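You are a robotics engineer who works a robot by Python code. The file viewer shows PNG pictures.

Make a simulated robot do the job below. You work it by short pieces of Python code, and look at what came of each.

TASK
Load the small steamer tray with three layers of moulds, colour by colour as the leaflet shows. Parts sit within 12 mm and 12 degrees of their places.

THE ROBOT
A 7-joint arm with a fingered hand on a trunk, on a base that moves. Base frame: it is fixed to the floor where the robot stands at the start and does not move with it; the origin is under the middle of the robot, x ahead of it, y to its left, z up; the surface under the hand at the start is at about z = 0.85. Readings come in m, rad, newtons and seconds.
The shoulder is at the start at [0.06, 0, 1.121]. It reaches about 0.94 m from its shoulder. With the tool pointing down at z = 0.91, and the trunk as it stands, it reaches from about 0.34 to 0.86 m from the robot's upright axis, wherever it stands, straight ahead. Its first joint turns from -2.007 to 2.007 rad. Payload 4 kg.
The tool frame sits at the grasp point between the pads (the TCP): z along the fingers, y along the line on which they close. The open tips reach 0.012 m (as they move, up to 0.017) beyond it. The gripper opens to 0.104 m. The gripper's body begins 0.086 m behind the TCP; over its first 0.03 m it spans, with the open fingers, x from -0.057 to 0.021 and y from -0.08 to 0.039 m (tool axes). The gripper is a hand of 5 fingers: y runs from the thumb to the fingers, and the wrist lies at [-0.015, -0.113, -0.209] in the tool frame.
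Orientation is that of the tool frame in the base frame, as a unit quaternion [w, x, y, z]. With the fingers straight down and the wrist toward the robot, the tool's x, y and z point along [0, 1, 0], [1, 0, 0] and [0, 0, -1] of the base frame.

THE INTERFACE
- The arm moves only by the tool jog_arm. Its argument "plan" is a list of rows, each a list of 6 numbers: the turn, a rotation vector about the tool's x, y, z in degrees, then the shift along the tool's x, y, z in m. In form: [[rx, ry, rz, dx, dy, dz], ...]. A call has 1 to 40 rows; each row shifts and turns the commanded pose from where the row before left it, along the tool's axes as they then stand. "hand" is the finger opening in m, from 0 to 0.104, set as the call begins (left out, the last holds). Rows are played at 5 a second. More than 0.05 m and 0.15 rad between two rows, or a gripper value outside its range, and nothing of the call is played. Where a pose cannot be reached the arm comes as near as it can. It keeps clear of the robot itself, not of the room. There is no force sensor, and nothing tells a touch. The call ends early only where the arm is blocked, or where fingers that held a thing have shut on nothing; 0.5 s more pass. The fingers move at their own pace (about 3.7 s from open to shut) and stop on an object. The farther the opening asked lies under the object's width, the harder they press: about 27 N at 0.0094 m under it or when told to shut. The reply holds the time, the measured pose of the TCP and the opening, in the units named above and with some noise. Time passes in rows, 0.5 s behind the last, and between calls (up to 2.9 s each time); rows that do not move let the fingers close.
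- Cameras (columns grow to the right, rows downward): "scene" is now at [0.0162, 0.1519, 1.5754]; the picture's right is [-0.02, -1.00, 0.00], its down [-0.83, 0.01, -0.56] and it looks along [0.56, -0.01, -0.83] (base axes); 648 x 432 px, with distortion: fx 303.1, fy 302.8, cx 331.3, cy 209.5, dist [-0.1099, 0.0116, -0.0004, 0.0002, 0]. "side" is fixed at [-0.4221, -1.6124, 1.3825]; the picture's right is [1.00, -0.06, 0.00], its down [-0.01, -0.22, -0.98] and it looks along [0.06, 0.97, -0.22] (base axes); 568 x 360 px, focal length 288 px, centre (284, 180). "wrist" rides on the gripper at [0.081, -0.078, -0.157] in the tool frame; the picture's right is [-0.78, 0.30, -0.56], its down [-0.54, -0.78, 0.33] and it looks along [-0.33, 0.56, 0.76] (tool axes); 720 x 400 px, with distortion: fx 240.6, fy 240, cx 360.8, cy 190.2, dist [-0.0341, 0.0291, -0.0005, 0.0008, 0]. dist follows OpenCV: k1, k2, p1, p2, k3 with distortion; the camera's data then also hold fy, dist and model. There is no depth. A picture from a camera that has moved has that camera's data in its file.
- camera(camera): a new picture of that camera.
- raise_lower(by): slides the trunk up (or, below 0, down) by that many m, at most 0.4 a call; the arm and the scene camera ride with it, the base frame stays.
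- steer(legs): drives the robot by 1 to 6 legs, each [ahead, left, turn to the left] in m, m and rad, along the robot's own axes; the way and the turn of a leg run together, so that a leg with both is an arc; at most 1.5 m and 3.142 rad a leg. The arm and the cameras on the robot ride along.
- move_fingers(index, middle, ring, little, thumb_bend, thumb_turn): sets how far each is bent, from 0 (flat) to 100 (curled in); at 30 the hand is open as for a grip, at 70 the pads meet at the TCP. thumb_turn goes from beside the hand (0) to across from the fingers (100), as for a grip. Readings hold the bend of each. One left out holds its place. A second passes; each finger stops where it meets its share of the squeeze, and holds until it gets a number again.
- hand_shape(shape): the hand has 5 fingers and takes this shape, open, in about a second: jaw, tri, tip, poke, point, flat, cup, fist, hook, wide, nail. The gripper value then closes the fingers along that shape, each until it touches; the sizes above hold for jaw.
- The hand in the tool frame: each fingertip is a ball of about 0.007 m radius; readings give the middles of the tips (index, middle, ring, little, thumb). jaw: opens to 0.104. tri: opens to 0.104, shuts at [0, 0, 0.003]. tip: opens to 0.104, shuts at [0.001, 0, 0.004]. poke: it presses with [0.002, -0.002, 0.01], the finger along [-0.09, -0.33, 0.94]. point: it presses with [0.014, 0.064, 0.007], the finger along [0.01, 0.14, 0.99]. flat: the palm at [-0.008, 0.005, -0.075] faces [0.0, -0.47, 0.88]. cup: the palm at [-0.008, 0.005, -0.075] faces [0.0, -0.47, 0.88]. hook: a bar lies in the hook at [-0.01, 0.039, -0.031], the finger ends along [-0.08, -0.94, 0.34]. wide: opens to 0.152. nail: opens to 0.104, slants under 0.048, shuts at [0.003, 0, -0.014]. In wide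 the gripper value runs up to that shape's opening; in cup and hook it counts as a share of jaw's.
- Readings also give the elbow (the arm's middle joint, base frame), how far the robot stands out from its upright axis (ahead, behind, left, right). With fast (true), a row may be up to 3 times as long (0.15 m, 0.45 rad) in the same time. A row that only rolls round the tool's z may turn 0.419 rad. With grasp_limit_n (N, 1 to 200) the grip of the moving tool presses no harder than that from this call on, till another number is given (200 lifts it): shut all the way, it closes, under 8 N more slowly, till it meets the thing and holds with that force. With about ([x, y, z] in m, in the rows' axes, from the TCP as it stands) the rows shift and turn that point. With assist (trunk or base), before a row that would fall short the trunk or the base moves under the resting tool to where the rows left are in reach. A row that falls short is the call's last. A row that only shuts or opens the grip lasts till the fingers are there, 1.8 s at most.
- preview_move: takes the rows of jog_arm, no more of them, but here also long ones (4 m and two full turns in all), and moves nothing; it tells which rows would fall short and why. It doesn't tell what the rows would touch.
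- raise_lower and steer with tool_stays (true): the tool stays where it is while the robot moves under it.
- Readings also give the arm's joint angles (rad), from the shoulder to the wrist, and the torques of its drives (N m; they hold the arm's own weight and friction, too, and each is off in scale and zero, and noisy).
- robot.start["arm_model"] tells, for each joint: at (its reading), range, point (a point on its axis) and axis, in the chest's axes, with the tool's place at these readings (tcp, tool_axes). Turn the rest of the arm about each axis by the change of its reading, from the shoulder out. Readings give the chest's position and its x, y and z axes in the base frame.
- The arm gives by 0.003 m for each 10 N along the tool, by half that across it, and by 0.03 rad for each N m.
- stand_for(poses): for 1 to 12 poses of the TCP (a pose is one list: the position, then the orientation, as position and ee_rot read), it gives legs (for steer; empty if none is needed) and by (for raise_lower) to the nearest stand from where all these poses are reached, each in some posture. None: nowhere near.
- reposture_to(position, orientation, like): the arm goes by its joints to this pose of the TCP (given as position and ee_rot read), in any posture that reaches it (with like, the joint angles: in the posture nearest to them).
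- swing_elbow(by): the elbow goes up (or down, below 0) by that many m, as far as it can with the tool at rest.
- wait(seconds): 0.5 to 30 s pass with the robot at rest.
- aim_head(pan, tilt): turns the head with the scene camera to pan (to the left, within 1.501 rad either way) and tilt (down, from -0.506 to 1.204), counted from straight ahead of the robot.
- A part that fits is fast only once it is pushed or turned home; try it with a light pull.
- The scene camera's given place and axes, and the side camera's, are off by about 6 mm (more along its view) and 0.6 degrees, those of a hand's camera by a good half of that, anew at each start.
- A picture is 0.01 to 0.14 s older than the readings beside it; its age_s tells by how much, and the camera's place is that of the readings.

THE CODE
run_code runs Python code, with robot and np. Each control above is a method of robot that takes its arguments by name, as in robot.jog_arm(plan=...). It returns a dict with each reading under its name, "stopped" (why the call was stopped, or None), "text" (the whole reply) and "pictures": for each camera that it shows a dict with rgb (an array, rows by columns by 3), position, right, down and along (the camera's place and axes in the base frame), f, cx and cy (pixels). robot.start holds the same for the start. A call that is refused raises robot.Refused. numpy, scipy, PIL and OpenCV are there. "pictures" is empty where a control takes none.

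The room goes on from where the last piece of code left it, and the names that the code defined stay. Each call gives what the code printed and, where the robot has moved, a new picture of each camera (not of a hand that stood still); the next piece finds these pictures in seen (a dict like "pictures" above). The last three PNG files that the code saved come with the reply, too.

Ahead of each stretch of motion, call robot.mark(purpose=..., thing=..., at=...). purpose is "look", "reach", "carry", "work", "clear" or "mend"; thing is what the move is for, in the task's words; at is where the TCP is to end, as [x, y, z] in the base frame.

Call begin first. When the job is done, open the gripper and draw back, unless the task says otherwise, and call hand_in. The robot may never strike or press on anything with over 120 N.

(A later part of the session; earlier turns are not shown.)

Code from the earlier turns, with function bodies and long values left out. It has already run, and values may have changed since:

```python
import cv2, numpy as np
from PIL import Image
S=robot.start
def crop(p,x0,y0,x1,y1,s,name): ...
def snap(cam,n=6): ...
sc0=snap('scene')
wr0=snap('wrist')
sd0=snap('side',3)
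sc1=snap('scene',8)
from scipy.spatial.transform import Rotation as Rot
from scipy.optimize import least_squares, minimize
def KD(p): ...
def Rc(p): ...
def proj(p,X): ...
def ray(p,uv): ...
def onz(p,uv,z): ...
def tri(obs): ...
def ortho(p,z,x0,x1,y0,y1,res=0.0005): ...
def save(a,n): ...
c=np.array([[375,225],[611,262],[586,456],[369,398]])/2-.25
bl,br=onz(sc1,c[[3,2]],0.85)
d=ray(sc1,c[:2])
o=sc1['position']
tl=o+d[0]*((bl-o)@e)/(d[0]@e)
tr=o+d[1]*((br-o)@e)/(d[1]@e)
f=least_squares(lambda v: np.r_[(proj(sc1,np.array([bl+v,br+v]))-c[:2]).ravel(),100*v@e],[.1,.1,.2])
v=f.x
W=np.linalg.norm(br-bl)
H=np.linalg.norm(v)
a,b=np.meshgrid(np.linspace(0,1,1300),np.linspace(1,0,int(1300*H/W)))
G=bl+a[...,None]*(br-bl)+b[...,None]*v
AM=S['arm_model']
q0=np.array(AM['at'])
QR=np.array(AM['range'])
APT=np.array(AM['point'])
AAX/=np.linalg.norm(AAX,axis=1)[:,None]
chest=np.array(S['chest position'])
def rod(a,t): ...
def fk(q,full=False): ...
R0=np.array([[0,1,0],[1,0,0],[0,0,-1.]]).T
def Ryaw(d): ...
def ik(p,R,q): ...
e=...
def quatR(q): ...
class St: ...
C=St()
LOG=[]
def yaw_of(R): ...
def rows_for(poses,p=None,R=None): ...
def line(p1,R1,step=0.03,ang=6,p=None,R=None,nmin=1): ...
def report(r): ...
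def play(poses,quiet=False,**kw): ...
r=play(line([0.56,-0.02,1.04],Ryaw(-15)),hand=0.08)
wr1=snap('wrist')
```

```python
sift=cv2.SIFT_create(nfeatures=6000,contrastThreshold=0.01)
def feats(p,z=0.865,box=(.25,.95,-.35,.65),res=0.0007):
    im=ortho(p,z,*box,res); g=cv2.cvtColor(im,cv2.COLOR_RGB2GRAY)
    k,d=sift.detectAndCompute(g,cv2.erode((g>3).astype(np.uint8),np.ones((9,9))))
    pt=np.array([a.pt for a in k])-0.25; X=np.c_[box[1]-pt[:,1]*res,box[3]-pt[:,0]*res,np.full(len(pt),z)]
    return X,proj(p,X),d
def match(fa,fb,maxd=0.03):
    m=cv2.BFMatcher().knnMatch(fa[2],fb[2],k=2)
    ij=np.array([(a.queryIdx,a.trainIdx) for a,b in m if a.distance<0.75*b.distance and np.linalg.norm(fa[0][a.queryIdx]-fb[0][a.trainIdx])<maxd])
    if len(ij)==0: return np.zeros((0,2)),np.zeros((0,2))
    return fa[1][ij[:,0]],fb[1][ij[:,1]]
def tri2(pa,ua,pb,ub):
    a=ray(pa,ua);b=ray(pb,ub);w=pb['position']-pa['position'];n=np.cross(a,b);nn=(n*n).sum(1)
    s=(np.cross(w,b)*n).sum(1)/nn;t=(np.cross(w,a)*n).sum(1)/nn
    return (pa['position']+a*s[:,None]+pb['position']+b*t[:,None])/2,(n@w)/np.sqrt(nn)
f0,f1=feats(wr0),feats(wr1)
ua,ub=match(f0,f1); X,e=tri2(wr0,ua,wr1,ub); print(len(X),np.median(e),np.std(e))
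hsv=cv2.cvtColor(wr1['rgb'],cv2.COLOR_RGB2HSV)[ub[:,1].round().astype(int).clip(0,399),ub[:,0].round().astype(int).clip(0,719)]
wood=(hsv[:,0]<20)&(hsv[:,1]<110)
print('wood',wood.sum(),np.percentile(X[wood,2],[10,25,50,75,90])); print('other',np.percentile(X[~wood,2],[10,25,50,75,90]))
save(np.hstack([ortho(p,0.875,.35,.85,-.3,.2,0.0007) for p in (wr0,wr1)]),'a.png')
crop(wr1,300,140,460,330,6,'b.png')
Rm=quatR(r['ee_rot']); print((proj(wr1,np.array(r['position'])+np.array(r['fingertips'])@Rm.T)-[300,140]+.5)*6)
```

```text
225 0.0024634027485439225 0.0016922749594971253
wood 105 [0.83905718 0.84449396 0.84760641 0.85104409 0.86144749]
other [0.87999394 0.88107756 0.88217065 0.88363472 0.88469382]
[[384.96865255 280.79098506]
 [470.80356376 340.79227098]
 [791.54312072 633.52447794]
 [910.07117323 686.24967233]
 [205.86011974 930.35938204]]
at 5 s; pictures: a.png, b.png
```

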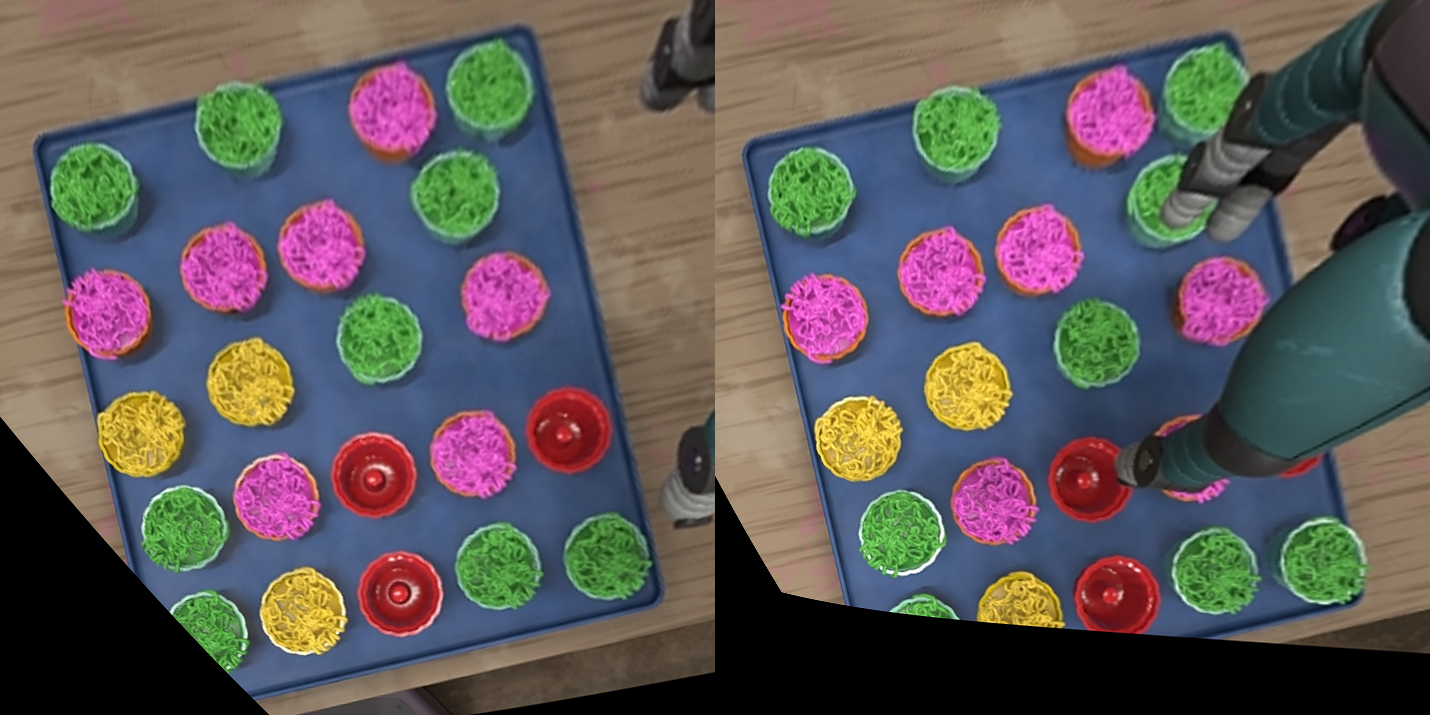

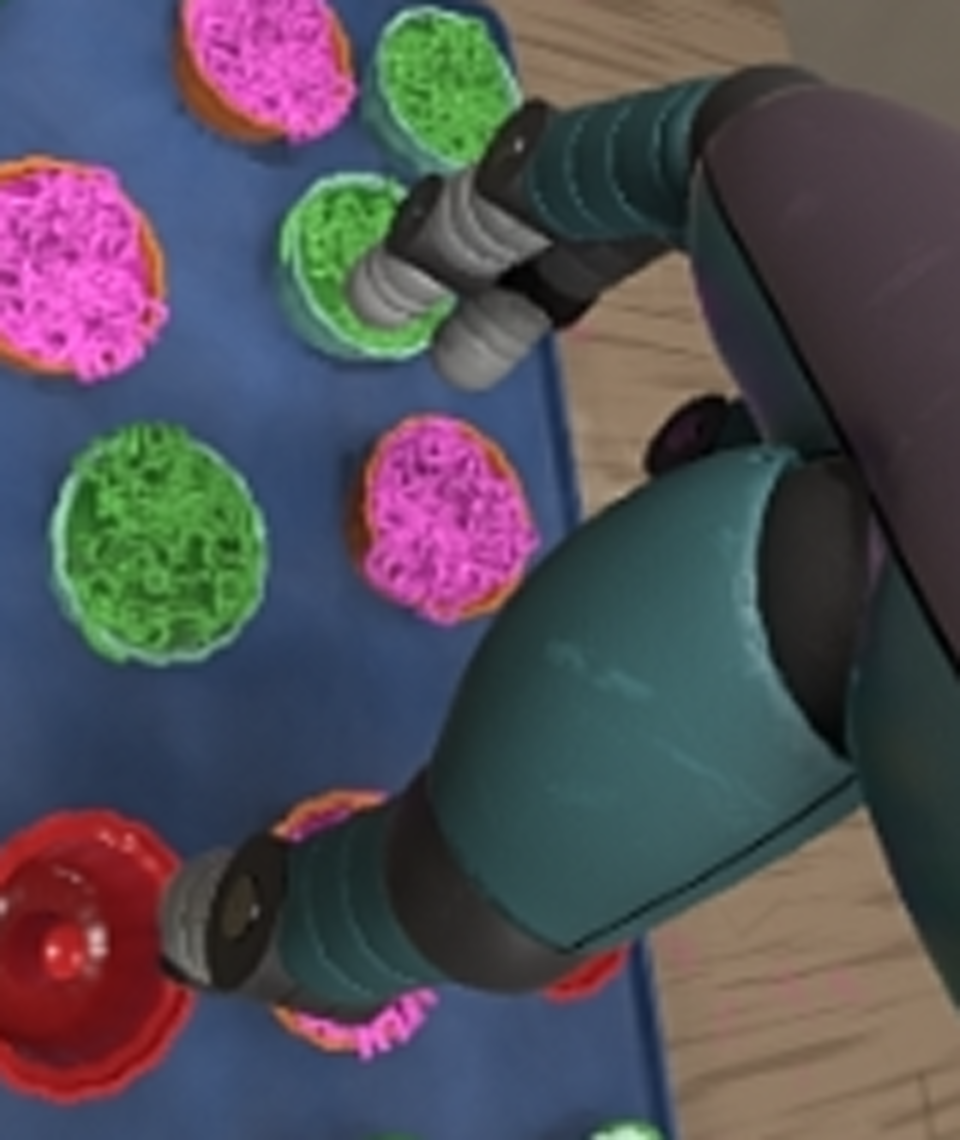

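```python
r=play(line([0.579,0.025,0.925],Ryaw(-30))); print(r['robot x, y, heading'],r['chest position'])
wr2=snap('wrist'); sc3=snap('scene')
rs=[robot.camera(camera='wrist') for _ in range(4)]
print(rs[0].keys())
for a in rs: print(a['pictures']['wrist']['position'],a['pictures']['wrist']['along'],a.get('position'),a.get('time'))
crop(wr2,150,80,480,400,3,'a.png')
```

```text
t 6.8 stop None pos [0.5779, 0.0252, 0.9256] err mm [-1.1  0.2  0.6] rot err [-0.21  0.14  0.  ] yaw -30.0 w 0.0804 bend [39.0, 40.0, 95.0, 96.0, 39.0, 99.0]
[-0.0015, 0.0004, -0.003] [0.0003, 0.0018, 1.1213]
dict_keys(['stopped', 'text', 'taken', 'pictures'])
[0.5512 0.134  1.084 ] [ 0.3122 -0.5691 -0.7607] None None
[0.5512 0.134  1.084 ] [ 0.3122 -0.5691 -0.7607] None None
[0.5512 0.134  1.084 ] [ 0.3122 -0.5691 -0.7607] None None
[0.5512 0.134  1.084 ] [ 0.3122 -0.5691 -0.7607] None None
at 7 s; pictures: scene, wrist, side, a.png
```

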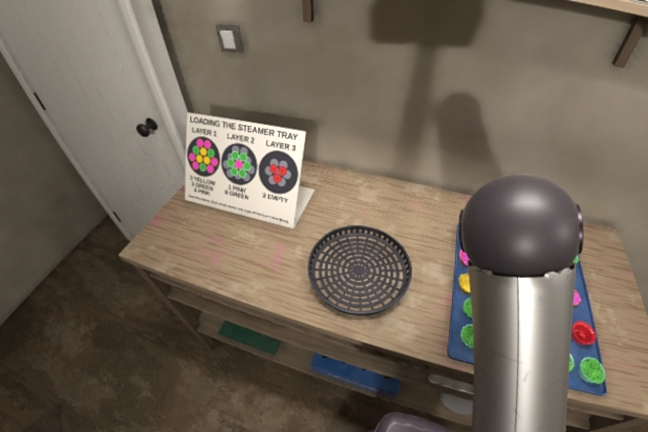

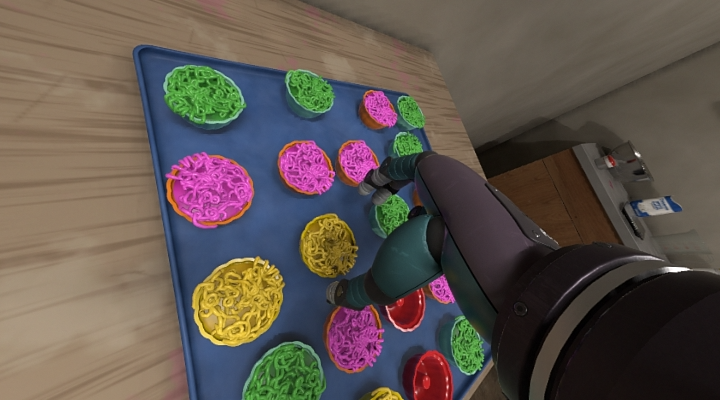

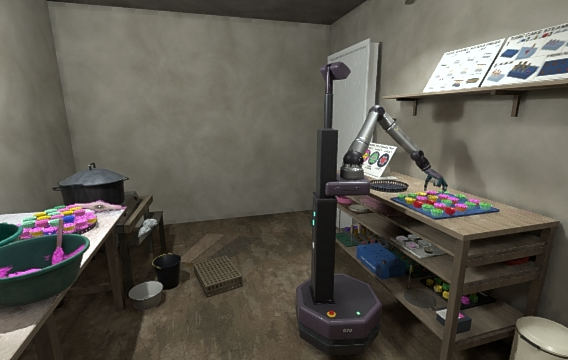

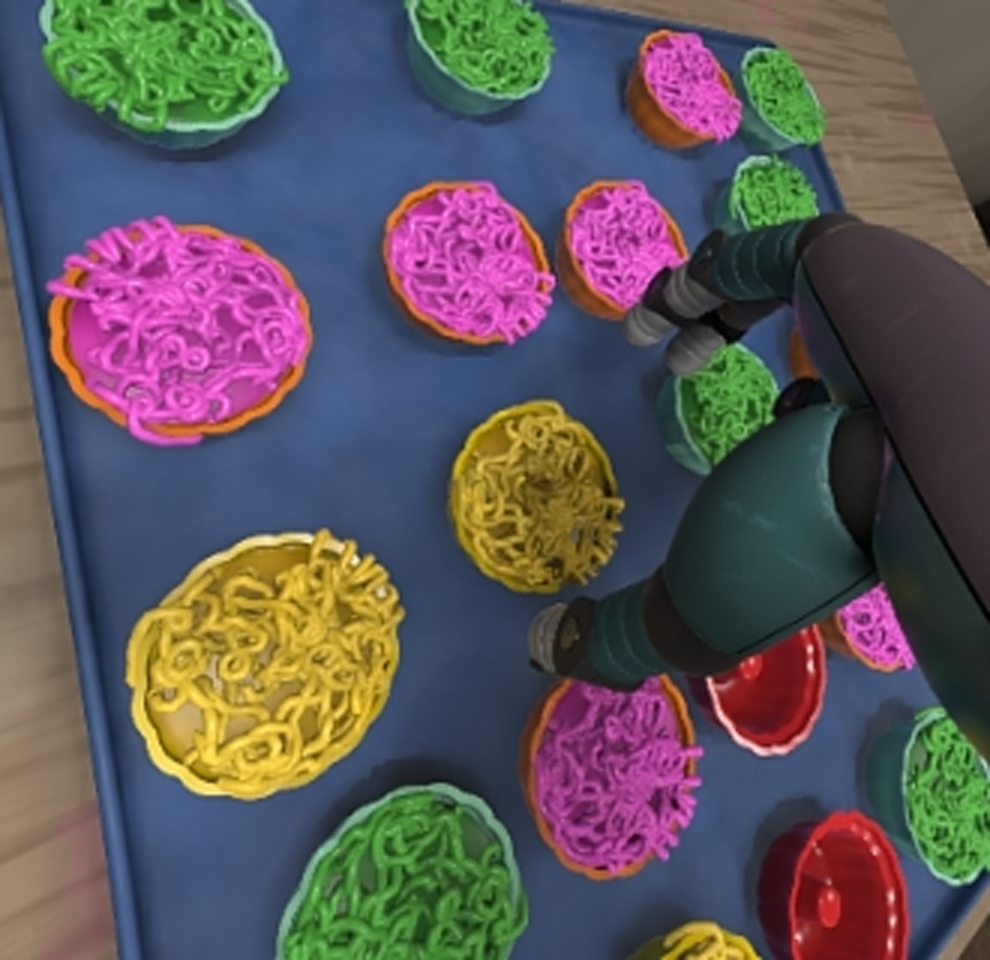

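```python
def corr(p,x):
    q=dict(p);R=Rc(p); q['position']=p['position']+R.T@x[3:6]; R2=Rot.from_rotvec(x[:3]).as_matrix().T@R
    q['right'],q['down'],q['along']=R2; return q
def cls(p,uv):
    h=cv2.cvtColor(cv2.blur(p['rgb'],(3,3)),cv2.COLOR_RGB2HSV)
    wood=((h[...,0]<22)|(h[...,0]>170))&(h[...,1]<115)&(h[...,1]>35)&(h[...,2]>80); wood=cv2.erode(wood.astype(np.uint8),np.ones((11,11)))
    nd=(h[...,1]>110)&(((h[...,0]>18)&(h[...,0]<70))|((h[...,0]>140)&(h[...,0]<168))); nd=cv2.erode(cv2.morphologyEx(nd.astype(np.uint8),cv2.MORPH_CLOSE,np.ones((3,3))),np.ones((7,7)))
    i=uv[:,1].round().astype(int).clip(0,h.shape[0]-1),uv[:,0].round().astype(int).clip(0,h.shape[1]-1)
    return wood[i]>0,nd[i]>0
TA=np.radians(13); EX=np.array([np.cos(TA),np.sin(TA)]); EY=np.array([-np.sin(TA),np.cos(TA)])
def build(views):
    F=[feats(p) for _,p in views]; M=[]
    for i in range(len(views)):
        for j in range(i):
            a,b=match(F[i],F[j],0.045)
            if len(a)<5: continue
            w,n=cls(views[i][1],a); w2,n2=cls(views[j][1],b); w&=w2; n&=n2
            Xa=onz(views[i][1],a,0.848); Xb=onz(views[j][1],b,0.848); u=Xa[:,:2]@EX
            w&=(u>0.35)&(u<0.89)&(np.linalg.norm(Xa-Xb,axis=1)<0.035)
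            X,e=tri2(views[i][1],a,views[j][1],b); n&=(abs(e)<0.015)&(abs(X[:,2]-0.88)<0.05)&(X[:,1]<0.2)
            if views[i][0]==views[j][0]=='s': n[:]=False
            M.append((i,j,a[w],b[w],a[n],b[n]))
    return M
FT_tool=np.array([[0.008,0.0466,0.0036],[-0.0095,0.047,0.0042],[0.0004,-0.0472,0.0032]])
FT_w=np.array([0.5581,-0.0199,1.0403])+FT_tool@quatR([0,.792,.611,.001]).T
FT_uv=np.array([[387,287],[474,349],[208,922]])/6-.5+[300,140]
def BA(views,M):
    nv=len(views)
    def cams(x): return [corr(p,(x[:6] if k=='w' else x[6:12])+x[14+6*i:20+6*i]) for i,(k,p) in enumerate(views)]
    def rob(r,c=1.5): return np.sign(r)*c*np.sqrt(np.log1p((r/c)**2))
    def res(x):
        c=cams(x); o=[x[:3]/0.005,x[3:6]/0.003,x[6:9]/0.01,x[9:12]/0.008,(x[14:].reshape(-1,6)/[.0015,.0015,.0015,.0004,.0004,.0004]).ravel(),(proj(corr(wr1,x[:6]),FT_w)-FT_uv).ravel()/1.0]
        for i,j,a,b,an,bn in M:
            if len(a): o.append(rob((onz(c[i],a,x[12])-onz(c[j],b,x[12]))[:,:2].ravel()/0.0012)*0.6)
            if len(an):
                X,e=tri2(c[i],an,c[j],bn); o+= [rob(e/0.0005)*0.6,rob((X[:,2]-x[13])/0.003)*0.5]
        return np.concatenate(o)
    x=np.zeros(14+6*nv); x[12]=.848;x[13]=.882
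    s=least_squares(res,x,x_scale=0.002,max_nfev=60); sd=np.sqrt(np.diag(np.linalg.inv(s.jac.T@s.jac)))
    return s.x,sd,cams(s.x)
np.set_printoptions(suppress=True,linewidth=160,precision=4)
views=[('w',wr0),('w',wr1),('w',wr2),('s',sc0),('s',sc1)]
M=build(views); print([(i,j,len(a),len(c)) for i,j,a,b,c,d in M])
xb,sd,cb=BA(views,M); print(xb[:14]);print(sd[:14]);print(xb[14:].reshape(-1,6))
save(np.hstack([ortho(p,0.879,.45,.75,-.12,.17,0.0006) for p in cb[:3]]),'a.png')
```

```text
[(1, 0, 83, 41), (2, 0, 22, 4), (2, 1, 66, 73), (3, 0, 8, 5), (3, 1, 3, 3), (3, 2, 0, 0), (4, 0, 12, 3), (4, 1, 4, 1), (4, 2, 0, 0), (4, 3, 204, 0)]
[ 0.0009 -0.0002 -0.0048 -0.0004 -0.0009 -0.005  -0.0084 -0.0036  0.0039 -0.0051  0.0048  0.0102  0.8473  0.8826]
[0.0025 0.0018 0.0024 0.0006 0.0007 0.0014 0.0025 0.0022 0.0025 0.0016 0.0023 0.0023 0.0018 0.0016]
[[-0.0017 -0.0004 -0.0003  0.      0.0004 -0.0002]
 [-0.0002 -0.0002  0.0008 -0.0001 -0.0002  0.0005]
 [ 0.0017  0.0004 -0.0009  0.     -0.0001 -0.0004]
 [ 0.0007  0.     -0.0002 -0.     -0.0002 -0.    ]
 [-0.0009 -0.0001  0.0003  0.      0.0002  0.0001]]
at 7 s; pictures: a.png
```

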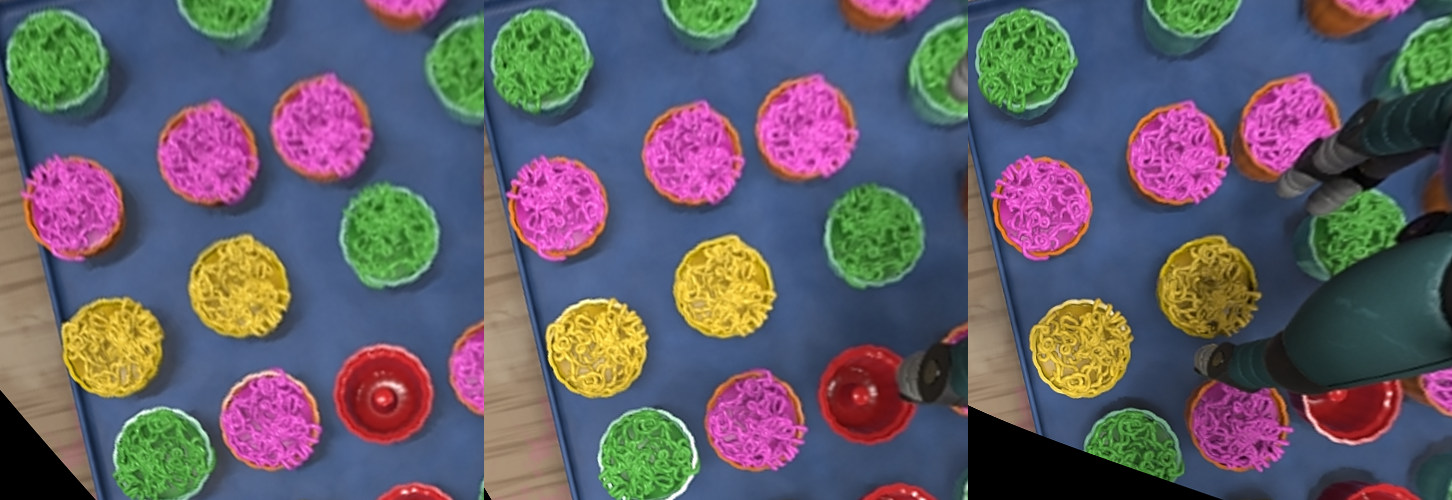

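```python
px={'G1':(625,913),'G2':(758,856),'P1':(899,839),'G3':(989,820),'G4':(958,920),'P2':(744,987),'P3':(833,966),'P4':(638,1029),'P5':(1002,1013),'G5':(887,1052),'Y3':(768,1093),'Y2':(668,1140),'R1':(1062,1136),'P6':(973,1158),'R2':(882,1178),'P7':(792,1199),'G6':(708,1227),'G7':(727,1326),'Y1':(817,1303),'R3':(906,1287),'G8':(996,1262),'G9':(1097,1253)}
MO={k:np.array([.85-(v[1]-734)*.00075,.6-v[0]*.00075]) for k,v in px.items()}
TH=np.radians(np.arange(0,360,4)); U=np.c_[np.cos(TH),np.sin(TH)]
def polar(p,c,z,rs,U=U):
    X=np.concatenate([c+U[:,None,:]*rs[None,:,None],np.full((len(U),len(rs),1),z)],-1); uv=proj(p,X).astype(np.float32)
    return cv2.remap(p['rgb'].astype(np.float32),uv[...,0],uv[...,1],cv2.INTER_LINEAR),uv
def sil_pts(p,c,z=0.879):
    rs=np.arange(0.022,0.05,0.0002); im,uv=polar(p,c,z,rs); R_,G_,B_=im[...,0],im[...,1],im[...,2]
    blue=(B_>G_*1.08)&(B_>R_*1.15)&(B_<150)&(B_>35)&(G_>R_); out=[]
    for i in range(len(TH)):
        k=np.argmax(blue[i])
        if k<10 or k>len(rs)-12 or not blue[i,k:k+8].all(): continue
        d=np.linalg.norm(im[i,k-10:k+7]-im[i,k+6],axis=1); t=d.max()/2; j=np.nonzero(d>t)[0][-1]
        out.append((uv[i,k-10+j]+uv[i,k-9+j])/2)
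    return np.array(out)
def sil_res(p,uv,c,prof):
    o=[]
    for (r0,z0),(r1,z1) in zip(prof[:-1],prof[1:]):
        for t in np.linspace(0,1,7):
            z=z0+(z1-z0)*t; o.append(np.linalg.norm(p['position'][:2]+uv[:,:2]*((z-p['position'][2])/uv[:,2])[:,None]-c,axis=1)-(r0+(r1-r0)*t))
    return np.min(o,0)
names=list(MO); OB=[(p,i,sil_pts(p,MO[k])) for p in cb[:3] for i,k in enumerate(names)]; OB=[(p,i,ray(p,u)) for p,i,u in OB if len(u)>35]
def res(x):
    return np.concatenate([sil_res(p,u,x[4+2*i:6+2*i],[(x[0],x[1]),(x[2],x[3])]) for p,i,u in OB])
s=least_squares(res,np.r_[.03,.879,.02,.852,np.concatenate([MO[k] for k in names])],loss='cauchy',f_scale=0.0004,x_scale=0.001)
print(s.x[:4],np.median(abs(s.fun)))
for i,k in enumerate(names): print(k,s.x[4+2*i:6+2*i],(s.x[4+2*i:6+2*i]-MO[k])*1e3); MO[k]=s.x[4+2*i:6+2*i].copy()
save(np.hstack([ortho(p,0.852,.29,.63,.21,.55,0.0005) for p in cb[3:]]),'a.png')
```

```text
[0.0305 0.8805 0.0238 0.8598] 0.0006091493560144712
G1 [0.7131 0.137 ] [-2.6125  5.7693]
G2 [0.7589 0.0349] [0.4261 3.4221]
P1 [ 0.7698 -0.072 ] [-1.4787  2.2251]
G3 [ 0.7851 -0.1408] [-0.4056  0.9202]
G4 [ 0.7103 -0.1181] [-0.181   0.3775]
P2 [0.6567 0.0451] [-3.5167  3.1168]
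P3 [ 0.6729 -0.0225] [-3.1382  2.2175]
P4 [0.6254 0.126 ] [-3.3807  4.5428]
P5 [ 0.6396 -0.1503] [-1.1127  1.242 ]
G5 [ 0.6083 -0.0626] [-3.1618  2.6653]
Y3 [0.5773 0.0262] [-3.4877  2.167 ]
Y2 [0.5417 0.1017] [-3.8279  2.7292]
R1 [ 0.546  -0.1972] [-2.4947 -0.6515]
P6 [ 0.5289 -0.1288] [-3.1138  0.9694]
R2 [ 0.5136 -0.0597] [-3.4109  1.7589]
P7 [0.4976 0.0077] [-3.6066  1.6629]
G6 [0.4749 0.0724] [-5.3194  3.4309]
G7 [0.4013 0.0562] [-4.6613  1.4364]
Y1 [ 0.4168 -0.0106] [-6.4229  2.1943]
R3 [ 0.4306 -0.0785] [-4.6884  0.9651]
G8 [ 0.4498 -0.1479] [-4.2475 -0.8783]
G9 [ 0.4569 -0.2235] [-3.8492 -0.7051]
at 7 s; pictures: a.png
```

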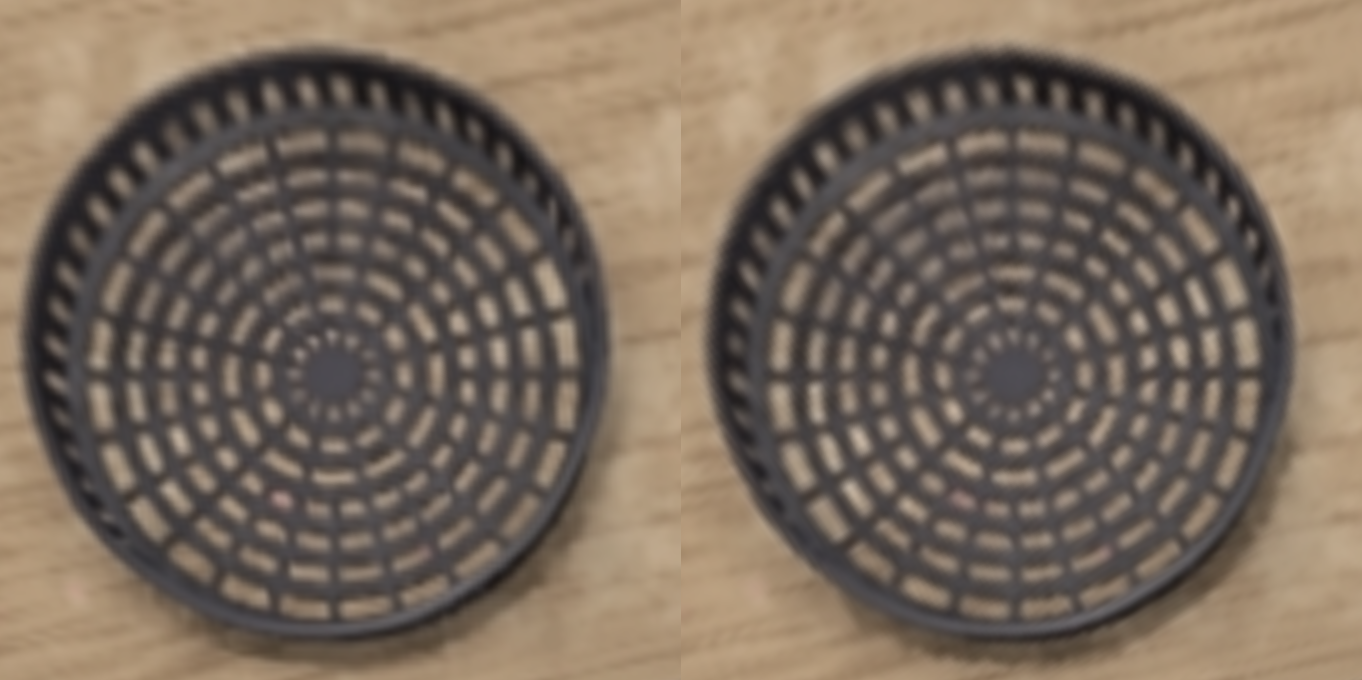

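```python
def W(p): return corr(p,xb[:6])
def SC(p): return corr(p,xb[6:12])
r=play(line([0.5780,0.0262,0.878],Ryaw(-30),step=0.02))
wr3=snap('wrist',3)
r=play([(C.p,C.R)]*2,hand=0.0,grasp_limit_n=5); print(r['text'])
wr4=snap('wrist',3)
save(cv2.resize(np.hstack([p['rgb'][140:340,280:450] for p in(wr3,wr4)]),None,fx=4,fy=4,interpolation=cv2.INTER_CUBIC),'a.png')
```

```text
t 8.0 stop None pos [0.5764, 0.027, 0.8785] err mm [-1.6  0.8  0.5] rot err [-0.21  0.14  0.  ] yaw -30.0 w 0.0804 bend [39.0, 40.0, 95.0, 96.0, 39.0, 99.0]
t 10.2 stop None pos [0.5762, 0.027, 0.8784] err mm [-1.8  0.8  0.4] rot err [-0.21  0.14  0.  ] yaw -30.0 w 0.0473 bend [53.0, 54.0, 99.0, 100.0, 51.0, 100.0]
time: 10.2
position: [0.5762, 0.027, 0.8784]
ee_rot: [0.001, 0.866, 0.5, -0.002]
gripper_width: 0.0473
shape: tri
bend: [53.0, 54.0, 99.0, 100.0, 51.0, 100.0]
fingertips: [[0.009, 0.0287, 0.0042], [-0.0092, 0.0278, 0.0037], [-0.0254, -0.0073, -0.0618], [-0.0357, -0.0079, -0.0666], [0.0007, -0.035, 0.0029]]
joint angles: [-0.682, 0.843, -0.658, 1.866, 0.077, 0.087, 0.766]
joint torques: [-0.04, -15.23, -4.16, -3.62, 0.0, -0.58, 0.14]
elbow: [0.264, 0.1647, 1.3569]
joints allow a turn about the tool's z of: [2.793, -4.189]
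trunk travel left (down, up): [-0.701, 0.289]
robot x, y, heading: [-0.0015, 0.0004, -0.003]
stands out: [0.632, 0.276, 0.281, 0.276]
chest position: [0.0003, 0.0016, 1.1212]
chest axes: [[1.0, 0.0, -0.0016], [0.0, 1.0, -0.0013], [0.0016, 0.0013, 1.0]]
head pan, tilt: [0.55, 0.799]
at 10 s; pictures: scene, wrist, side, a.png
```

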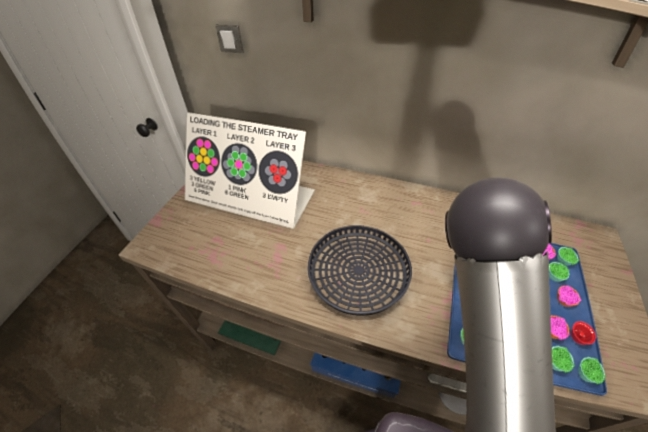

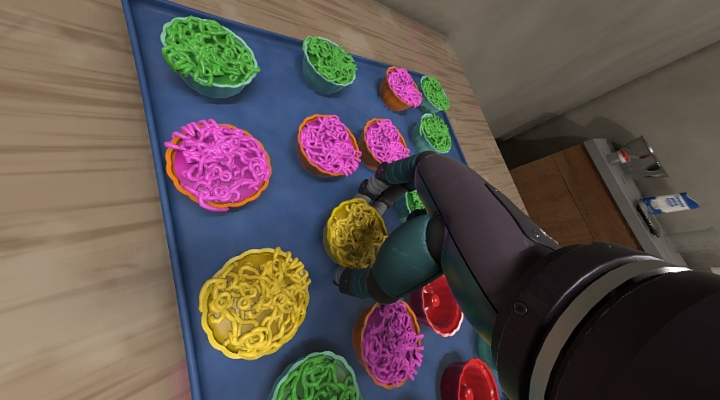

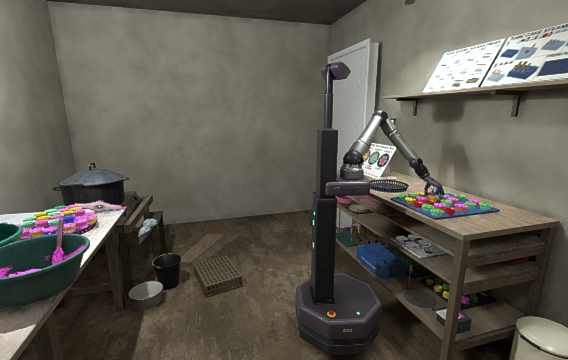

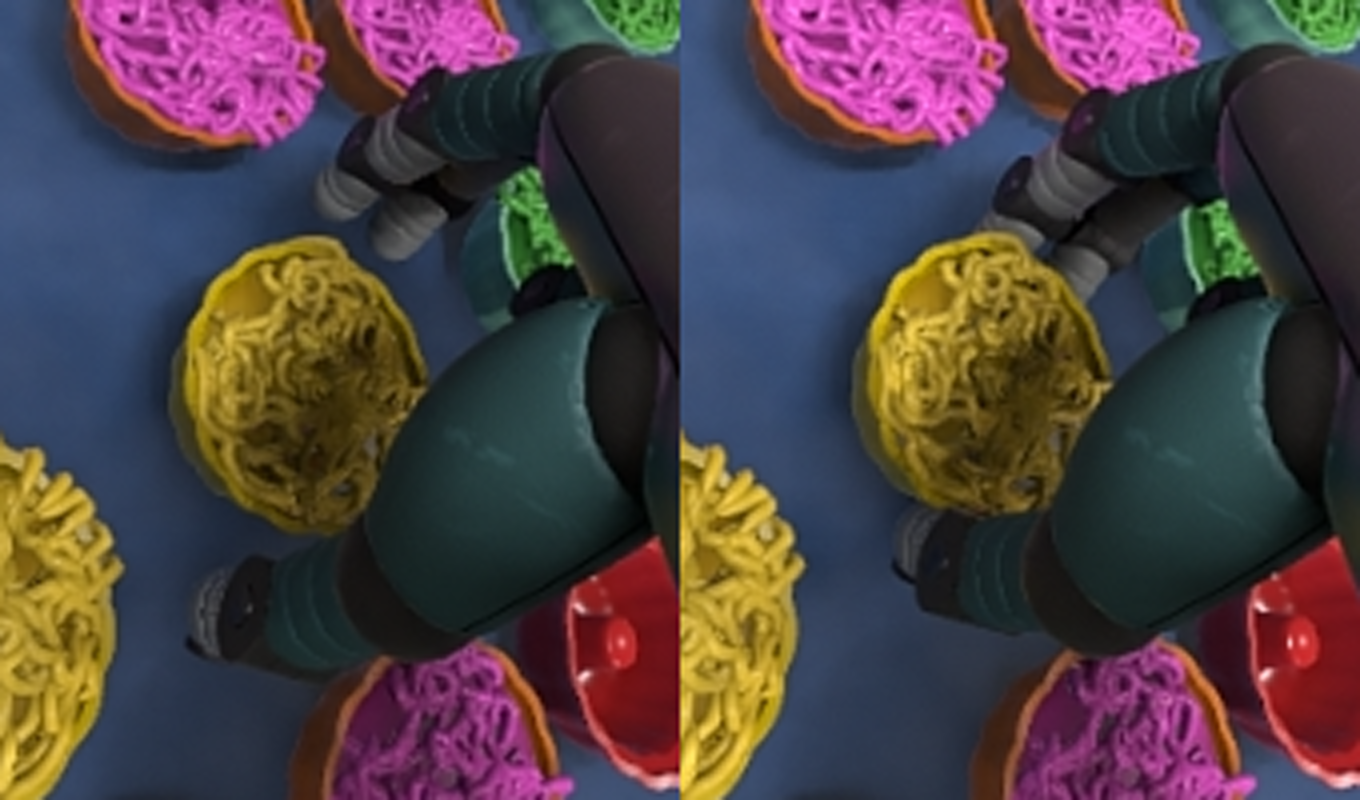

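```python
def sm(t): t=np.clip(t,0,1); return t*t*(3-2*t)
def trap(t,a=0.3):
    t=np.clip(t,0,1); v=1/(1-a)
    return v*t*t/(2*a) if t<a else (1-v*(1-t)**2/(2*a) if t>1-a else v*(t-a/2))
def arc(p1,y1,ztop,zfree,nup=7,ndown=4,vmax=0.042,amax=7.5):
    p0=C.p.copy(); y0=yaw_of(C.R); p1=np.array(p1,float)
    nh=int(max(5,np.ceil(np.linalg.norm((p1-p0)[:2])/vmax/0.7),np.ceil(abs(y1-y0)/amax/0.7)))
    k0=next(k for k in range(nup+1) if p0[2]+(ztop-p0[2])*sm(k/nup)>=min(zfree,ztop)-1e-6)
    n=max(k0+nh+1,nup+1); out=[]
    for k in range(1,n+1):
        s=trap((k-k0)/nh); z=p0[2]+(ztop-p0[2])*sm(k/nup)+(p1[2]-ztop)*sm((k-(n-ndown))/ndown)
        out.append((np.r_[p0[:2]+(p1-p0)[:2]*s,z],Ryaw(y0+(y1-y0)*s)))
    return out
TC=np.array([0.4425,0.3835]); TA=np.radians(14); PIT=0.064
def slot(a,b,pit=None):
    pit=pit or PIT
    return TC+pit*(b*np.array([np.cos(TA),np.sin(TA)])-a*np.array([-np.sin(TA),np.cos(TA)]))
t=slot(0,.5774)
ps=arc([*t,0.93],5,0.955,0.915)
pv=robot.preview_move(plan=rows_for(ps)); print(pv)
robot.mark(purpose='carry',thing='yellow mould',at=[*map(float,t),0.88])
r=play(ps); print(r['fingertips'],r['joint angles'])
wr5=snap('wrist'); sc5=snap('scene')
save(cv2.resize(np.hstack([p['rgb'][140:340,280:450] for p in(wr4,wr5)]),None,fx=4,fy=4,interpolation=cv2.INTER_CUBIC),'a.png')
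save(ortho(W(wr5),0.852,.28,.62,.21,.55,0.0004),'b.png')
```

```text
{'stopped': None, 'text': 'every row is in reach\nfingertips at the last pose, as now bent (base frame): [[0.505, 0.404, 0.926], [0.506, 0.386, 0.926], [0.472, 0.367, 0.991], [0.472, 0.356, 0.997], [0.442, 0.39, 0.927]]', 'every row is in reach': '', 'fingertips at the last pose, as now bent (base frame)': [[0.505, 0.404, 0.926], [0.506, 0.386, 0.926], [0.472, 0.367, 0.991], [0.472, 0.356, 0.997], [0.442, 0.39, 0.927]], 'pictures': {}}
t 14.2 stop None pos [0.4768, 0.3922, 0.9306] err mm [-1.6 -0.2  0.6] rot err [-0.17  0.15  0.03] yaw 5.0 w 0.0473 bend [53.0, 54.0, 100.0, 100.0, 51.0, 100.0]
[[0.009, 0.0287, 0.0042], [-0.0092, 0.0278, 0.0037], [-0.0253, -0.0054, -0.0647], [-0.0373, -0.0066, -0.0693], [0.0012, -0.0346, 0.0034]] [-1.356, 0.827, -0.682, 1.644, 0.01, 0.349, 0.869]
at 14 s; pictures: scene, wrist, side, a.png, b.png
```

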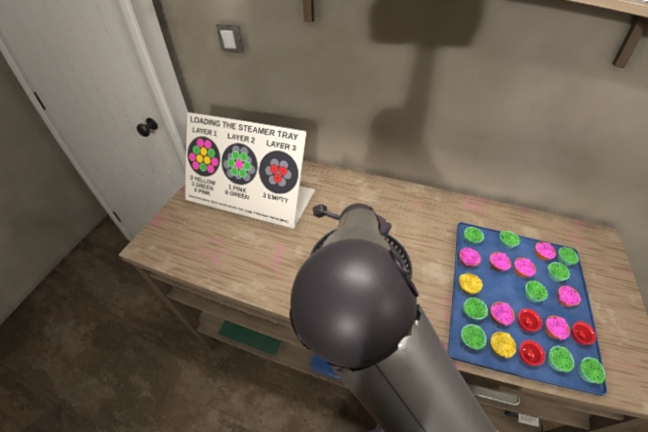

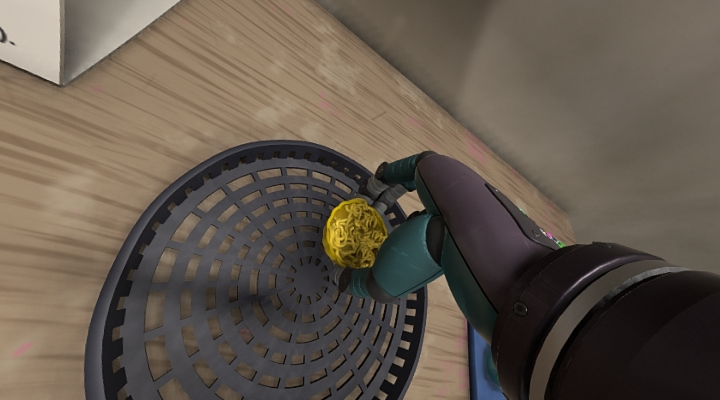

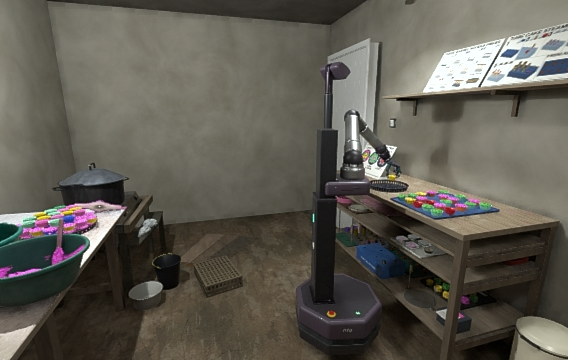

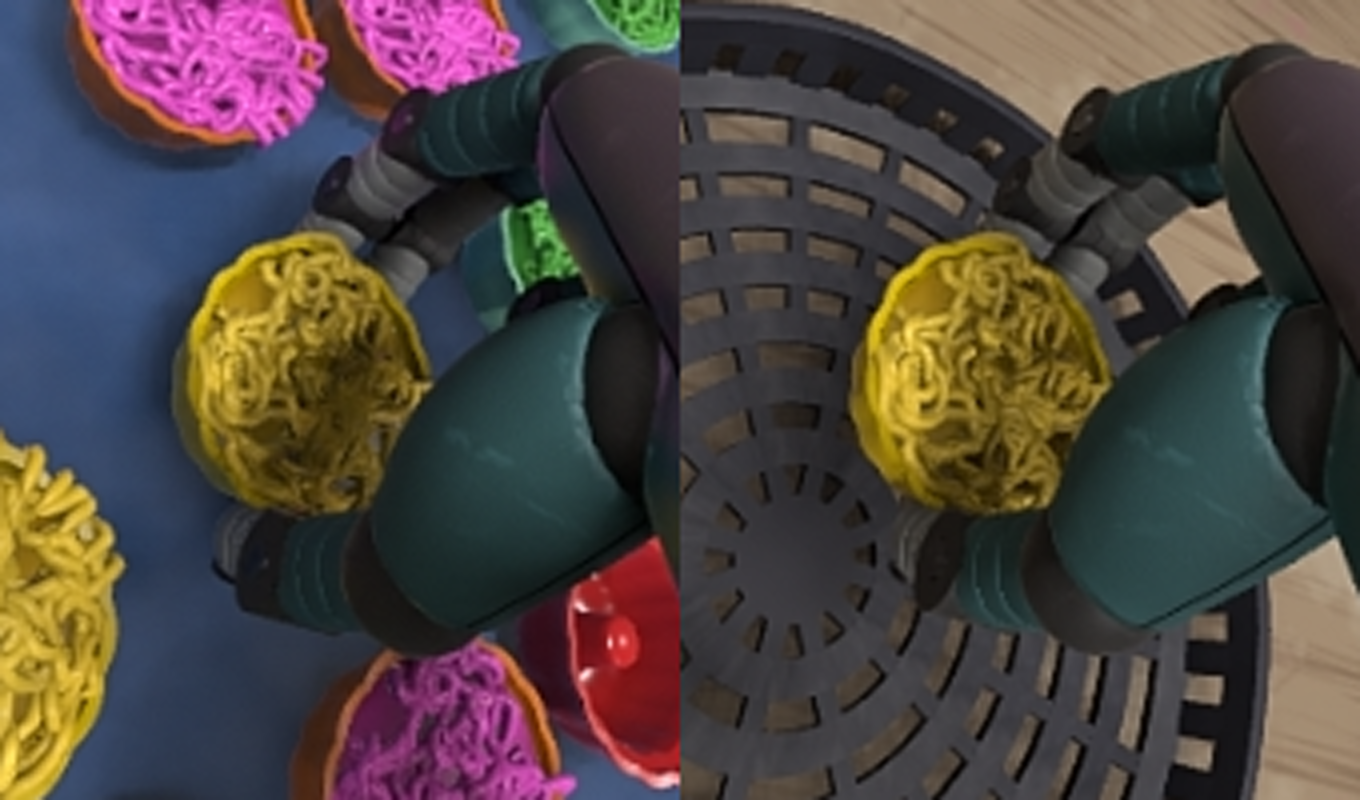

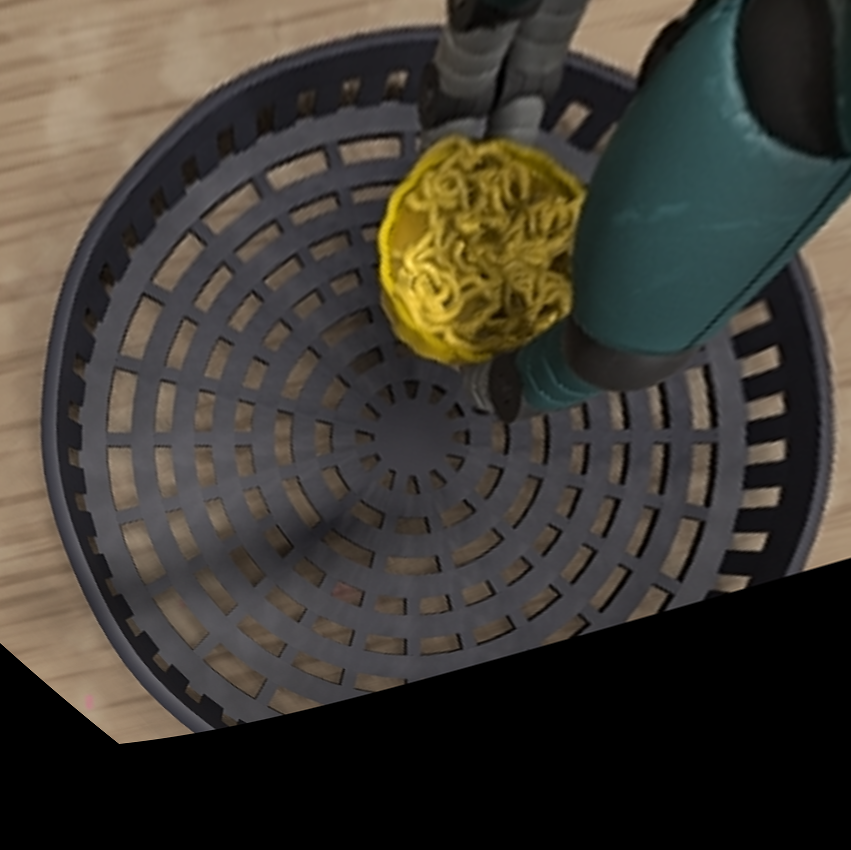

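```python
def overlay(p,z,c,half,res,circ,pts=()):
    im=ortho(p,z,c[0]-half,c[0]+half,c[1]-half,c[1]+half,res)[:int(round(2*half/res)),:int(round(2*half/res))].copy()
    f=lambda q:(int(round((c[1]+half-q[1])/res*16)),int(round((c[0]+half-q[0])/res*16)))
    for q,rad,col in circ: cv2.circle(im,f(q),int(rad/res*16),col,1,cv2.LINE_AA,4)
    return im
tcp=np.array(r['position'])
a=overlay(W(wr5),tcp[2]+.002,tcp[:2],0.05,0.0002,[(tcp[:2],.03,(255,255,255))])
t4=np.array([0.5762,0.027,0.8784])
b=overlay(W(wr4),.8805,t4[:2],0.05,0.0002,[(t4[:2],.03,(255,255,255))])
c=overlay(W(wr3),.8805,t4[:2],0.05,0.0002,[(MO['Y3'],.03,(255,255,255))])
save(np.hstack([c,b,a]),'a.png')
views=[('w',wr0),('w',wr1),('w',wr2),('w',wr3),('w',wr5),('s',sc0),('s',sc1)]
M=build(views); print([(i,j,len(a),len(c)) for i,j,a,b,c,d in M])
xb2,sd,cb=BA(views,M); print(xb2[:14]);print(sd[:14])
hub_w=proj(W(wr5),np.array([.4452,.3852,.852])); hub_s=proj(SC(sc1),np.array([.442,.3835,.852]))
print(tri([(cb[4],hub_w),(cb[6],hub_s)]), onz(cb[4],hub_w,.852),onz(cb[6],hub_s,.852))
```

```text
[(1, 0, 83, 41), (2, 0, 22, 4), (2, 1, 66, 73), (3, 0, 15, 3), (3, 1, 37, 43), (3, 2, 66, 271), (4, 1, 3, 0), (5, 0, 8, 5), (5, 1, 3, 3), (5, 2, 0, 0), (5, 3, 0, 0), (5, 4, 9, 0), (6, 0, 12, 3), (6, 1, 4, 1), (6, 2, 0, 0), (6, 3, 0, 1), (6, 4, 7, 0), (6, 5, 204, 0)]
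[-0.002   0.0016 -0.0049 -0.0009 -0.0017 -0.0061 -0.0093 -0.0039  0.0052 -0.0049  0.0037  0.0094  0.8478  0.8829]
[0.0019 0.0014 0.0017 0.0006 0.0006 0.0014 0.0023 0.0019 0.0018 0.0015 0.0021 0.0017 0.0014 0.0013]
(array([0.4447, 0.3843, 0.8478]), [array([-0.9,  0.5]), array([ 0.3, -0.2])]) [[0.4446 0.3851 0.852 ]] [[0.4412 0.3836 0.852 ]]
at 14 s; pictures: a.png
```

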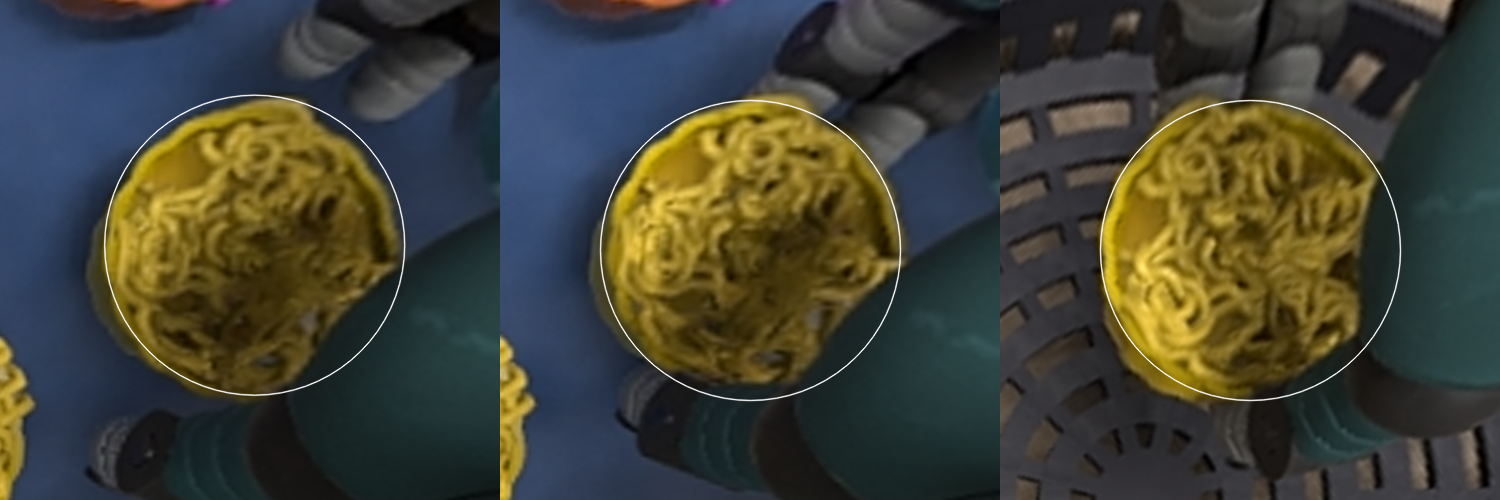

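```python
xb=np.r_[(xb[:14]+xb2[:14])/2]
TC=np.array([0.445,0.385]); t=slot(0,.5774)
def err(): return np.array(C.r['position'])-C.p
print(C.r['joint torques'])
r=play(line(np.r_[t,0.8788]-err(),C.R,step=0.015)); print(r['joint torques'],r['fingertips'])
wr6=snap('wrist',3)
def shift(a,b,box=(330,205,375,262)):
    x0,y0,x1,y1=box; A=cv2.cvtColor(a['rgb'],cv2.COLOR_RGB2GRAY);B=cv2.cvtColor(b['rgb'],cv2.COLOR_RGB2GRAY)
    hp=lambda g:np.clip(128+150*(g/(cv2.GaussianBlur(g.astype(np.float32),(0,0),3)+3)-1),0,255).astype(np.uint8)
    pts=np.array([[x,y] for x in np.linspace(342,368,3) for y in np.linspace(214,248,3)],np.float32)
    q,st,e=cv2.calcOpticalFlowPyrLK(hp(A),hp(B),pts,None,winSize=(13,13),maxLevel=1)
    return np.median(q-pts,0)
print(shift(wr4,wr5),shift(wr5,wr6))
save(np.hstack([overlay(W(p),0.852,TC,.15,.0004,[(TC,.1215,(255,255,0)),(TC,.0235,(255,255,0))]) for p in (wr5,wr6)]),'a.png')
```

```text
[0.43, -15.7, -3.86, -4.86, -0.14, -0.61, 0.19]
t 15.8 stop None pos [0.4801, 0.3962, 0.8776] err mm [-2.3  2.  -0.6] rot err [-0.18  0.32  0.03] yaw 5.0 w 0.0473 bend [53.0, 54.0, 100.0, 100.0, 50.0, 100.0]
[0.2, -16.74, -4.46, -3.98, -0.09, -0.61, 0.19] [[0.0084, 0.0281, 0.0044], [-0.0084, 0.028, 0.0036], [-0.0253, -0.0054, -0.0647], [-0.0373, -0.0066, -0.0693], [0.0012, -0.0346, 0.0034]]
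[-0.3789  0.2625] [-0.336   0.3077]
at 16 s; pictures: scene, wrist, side, a.png
```

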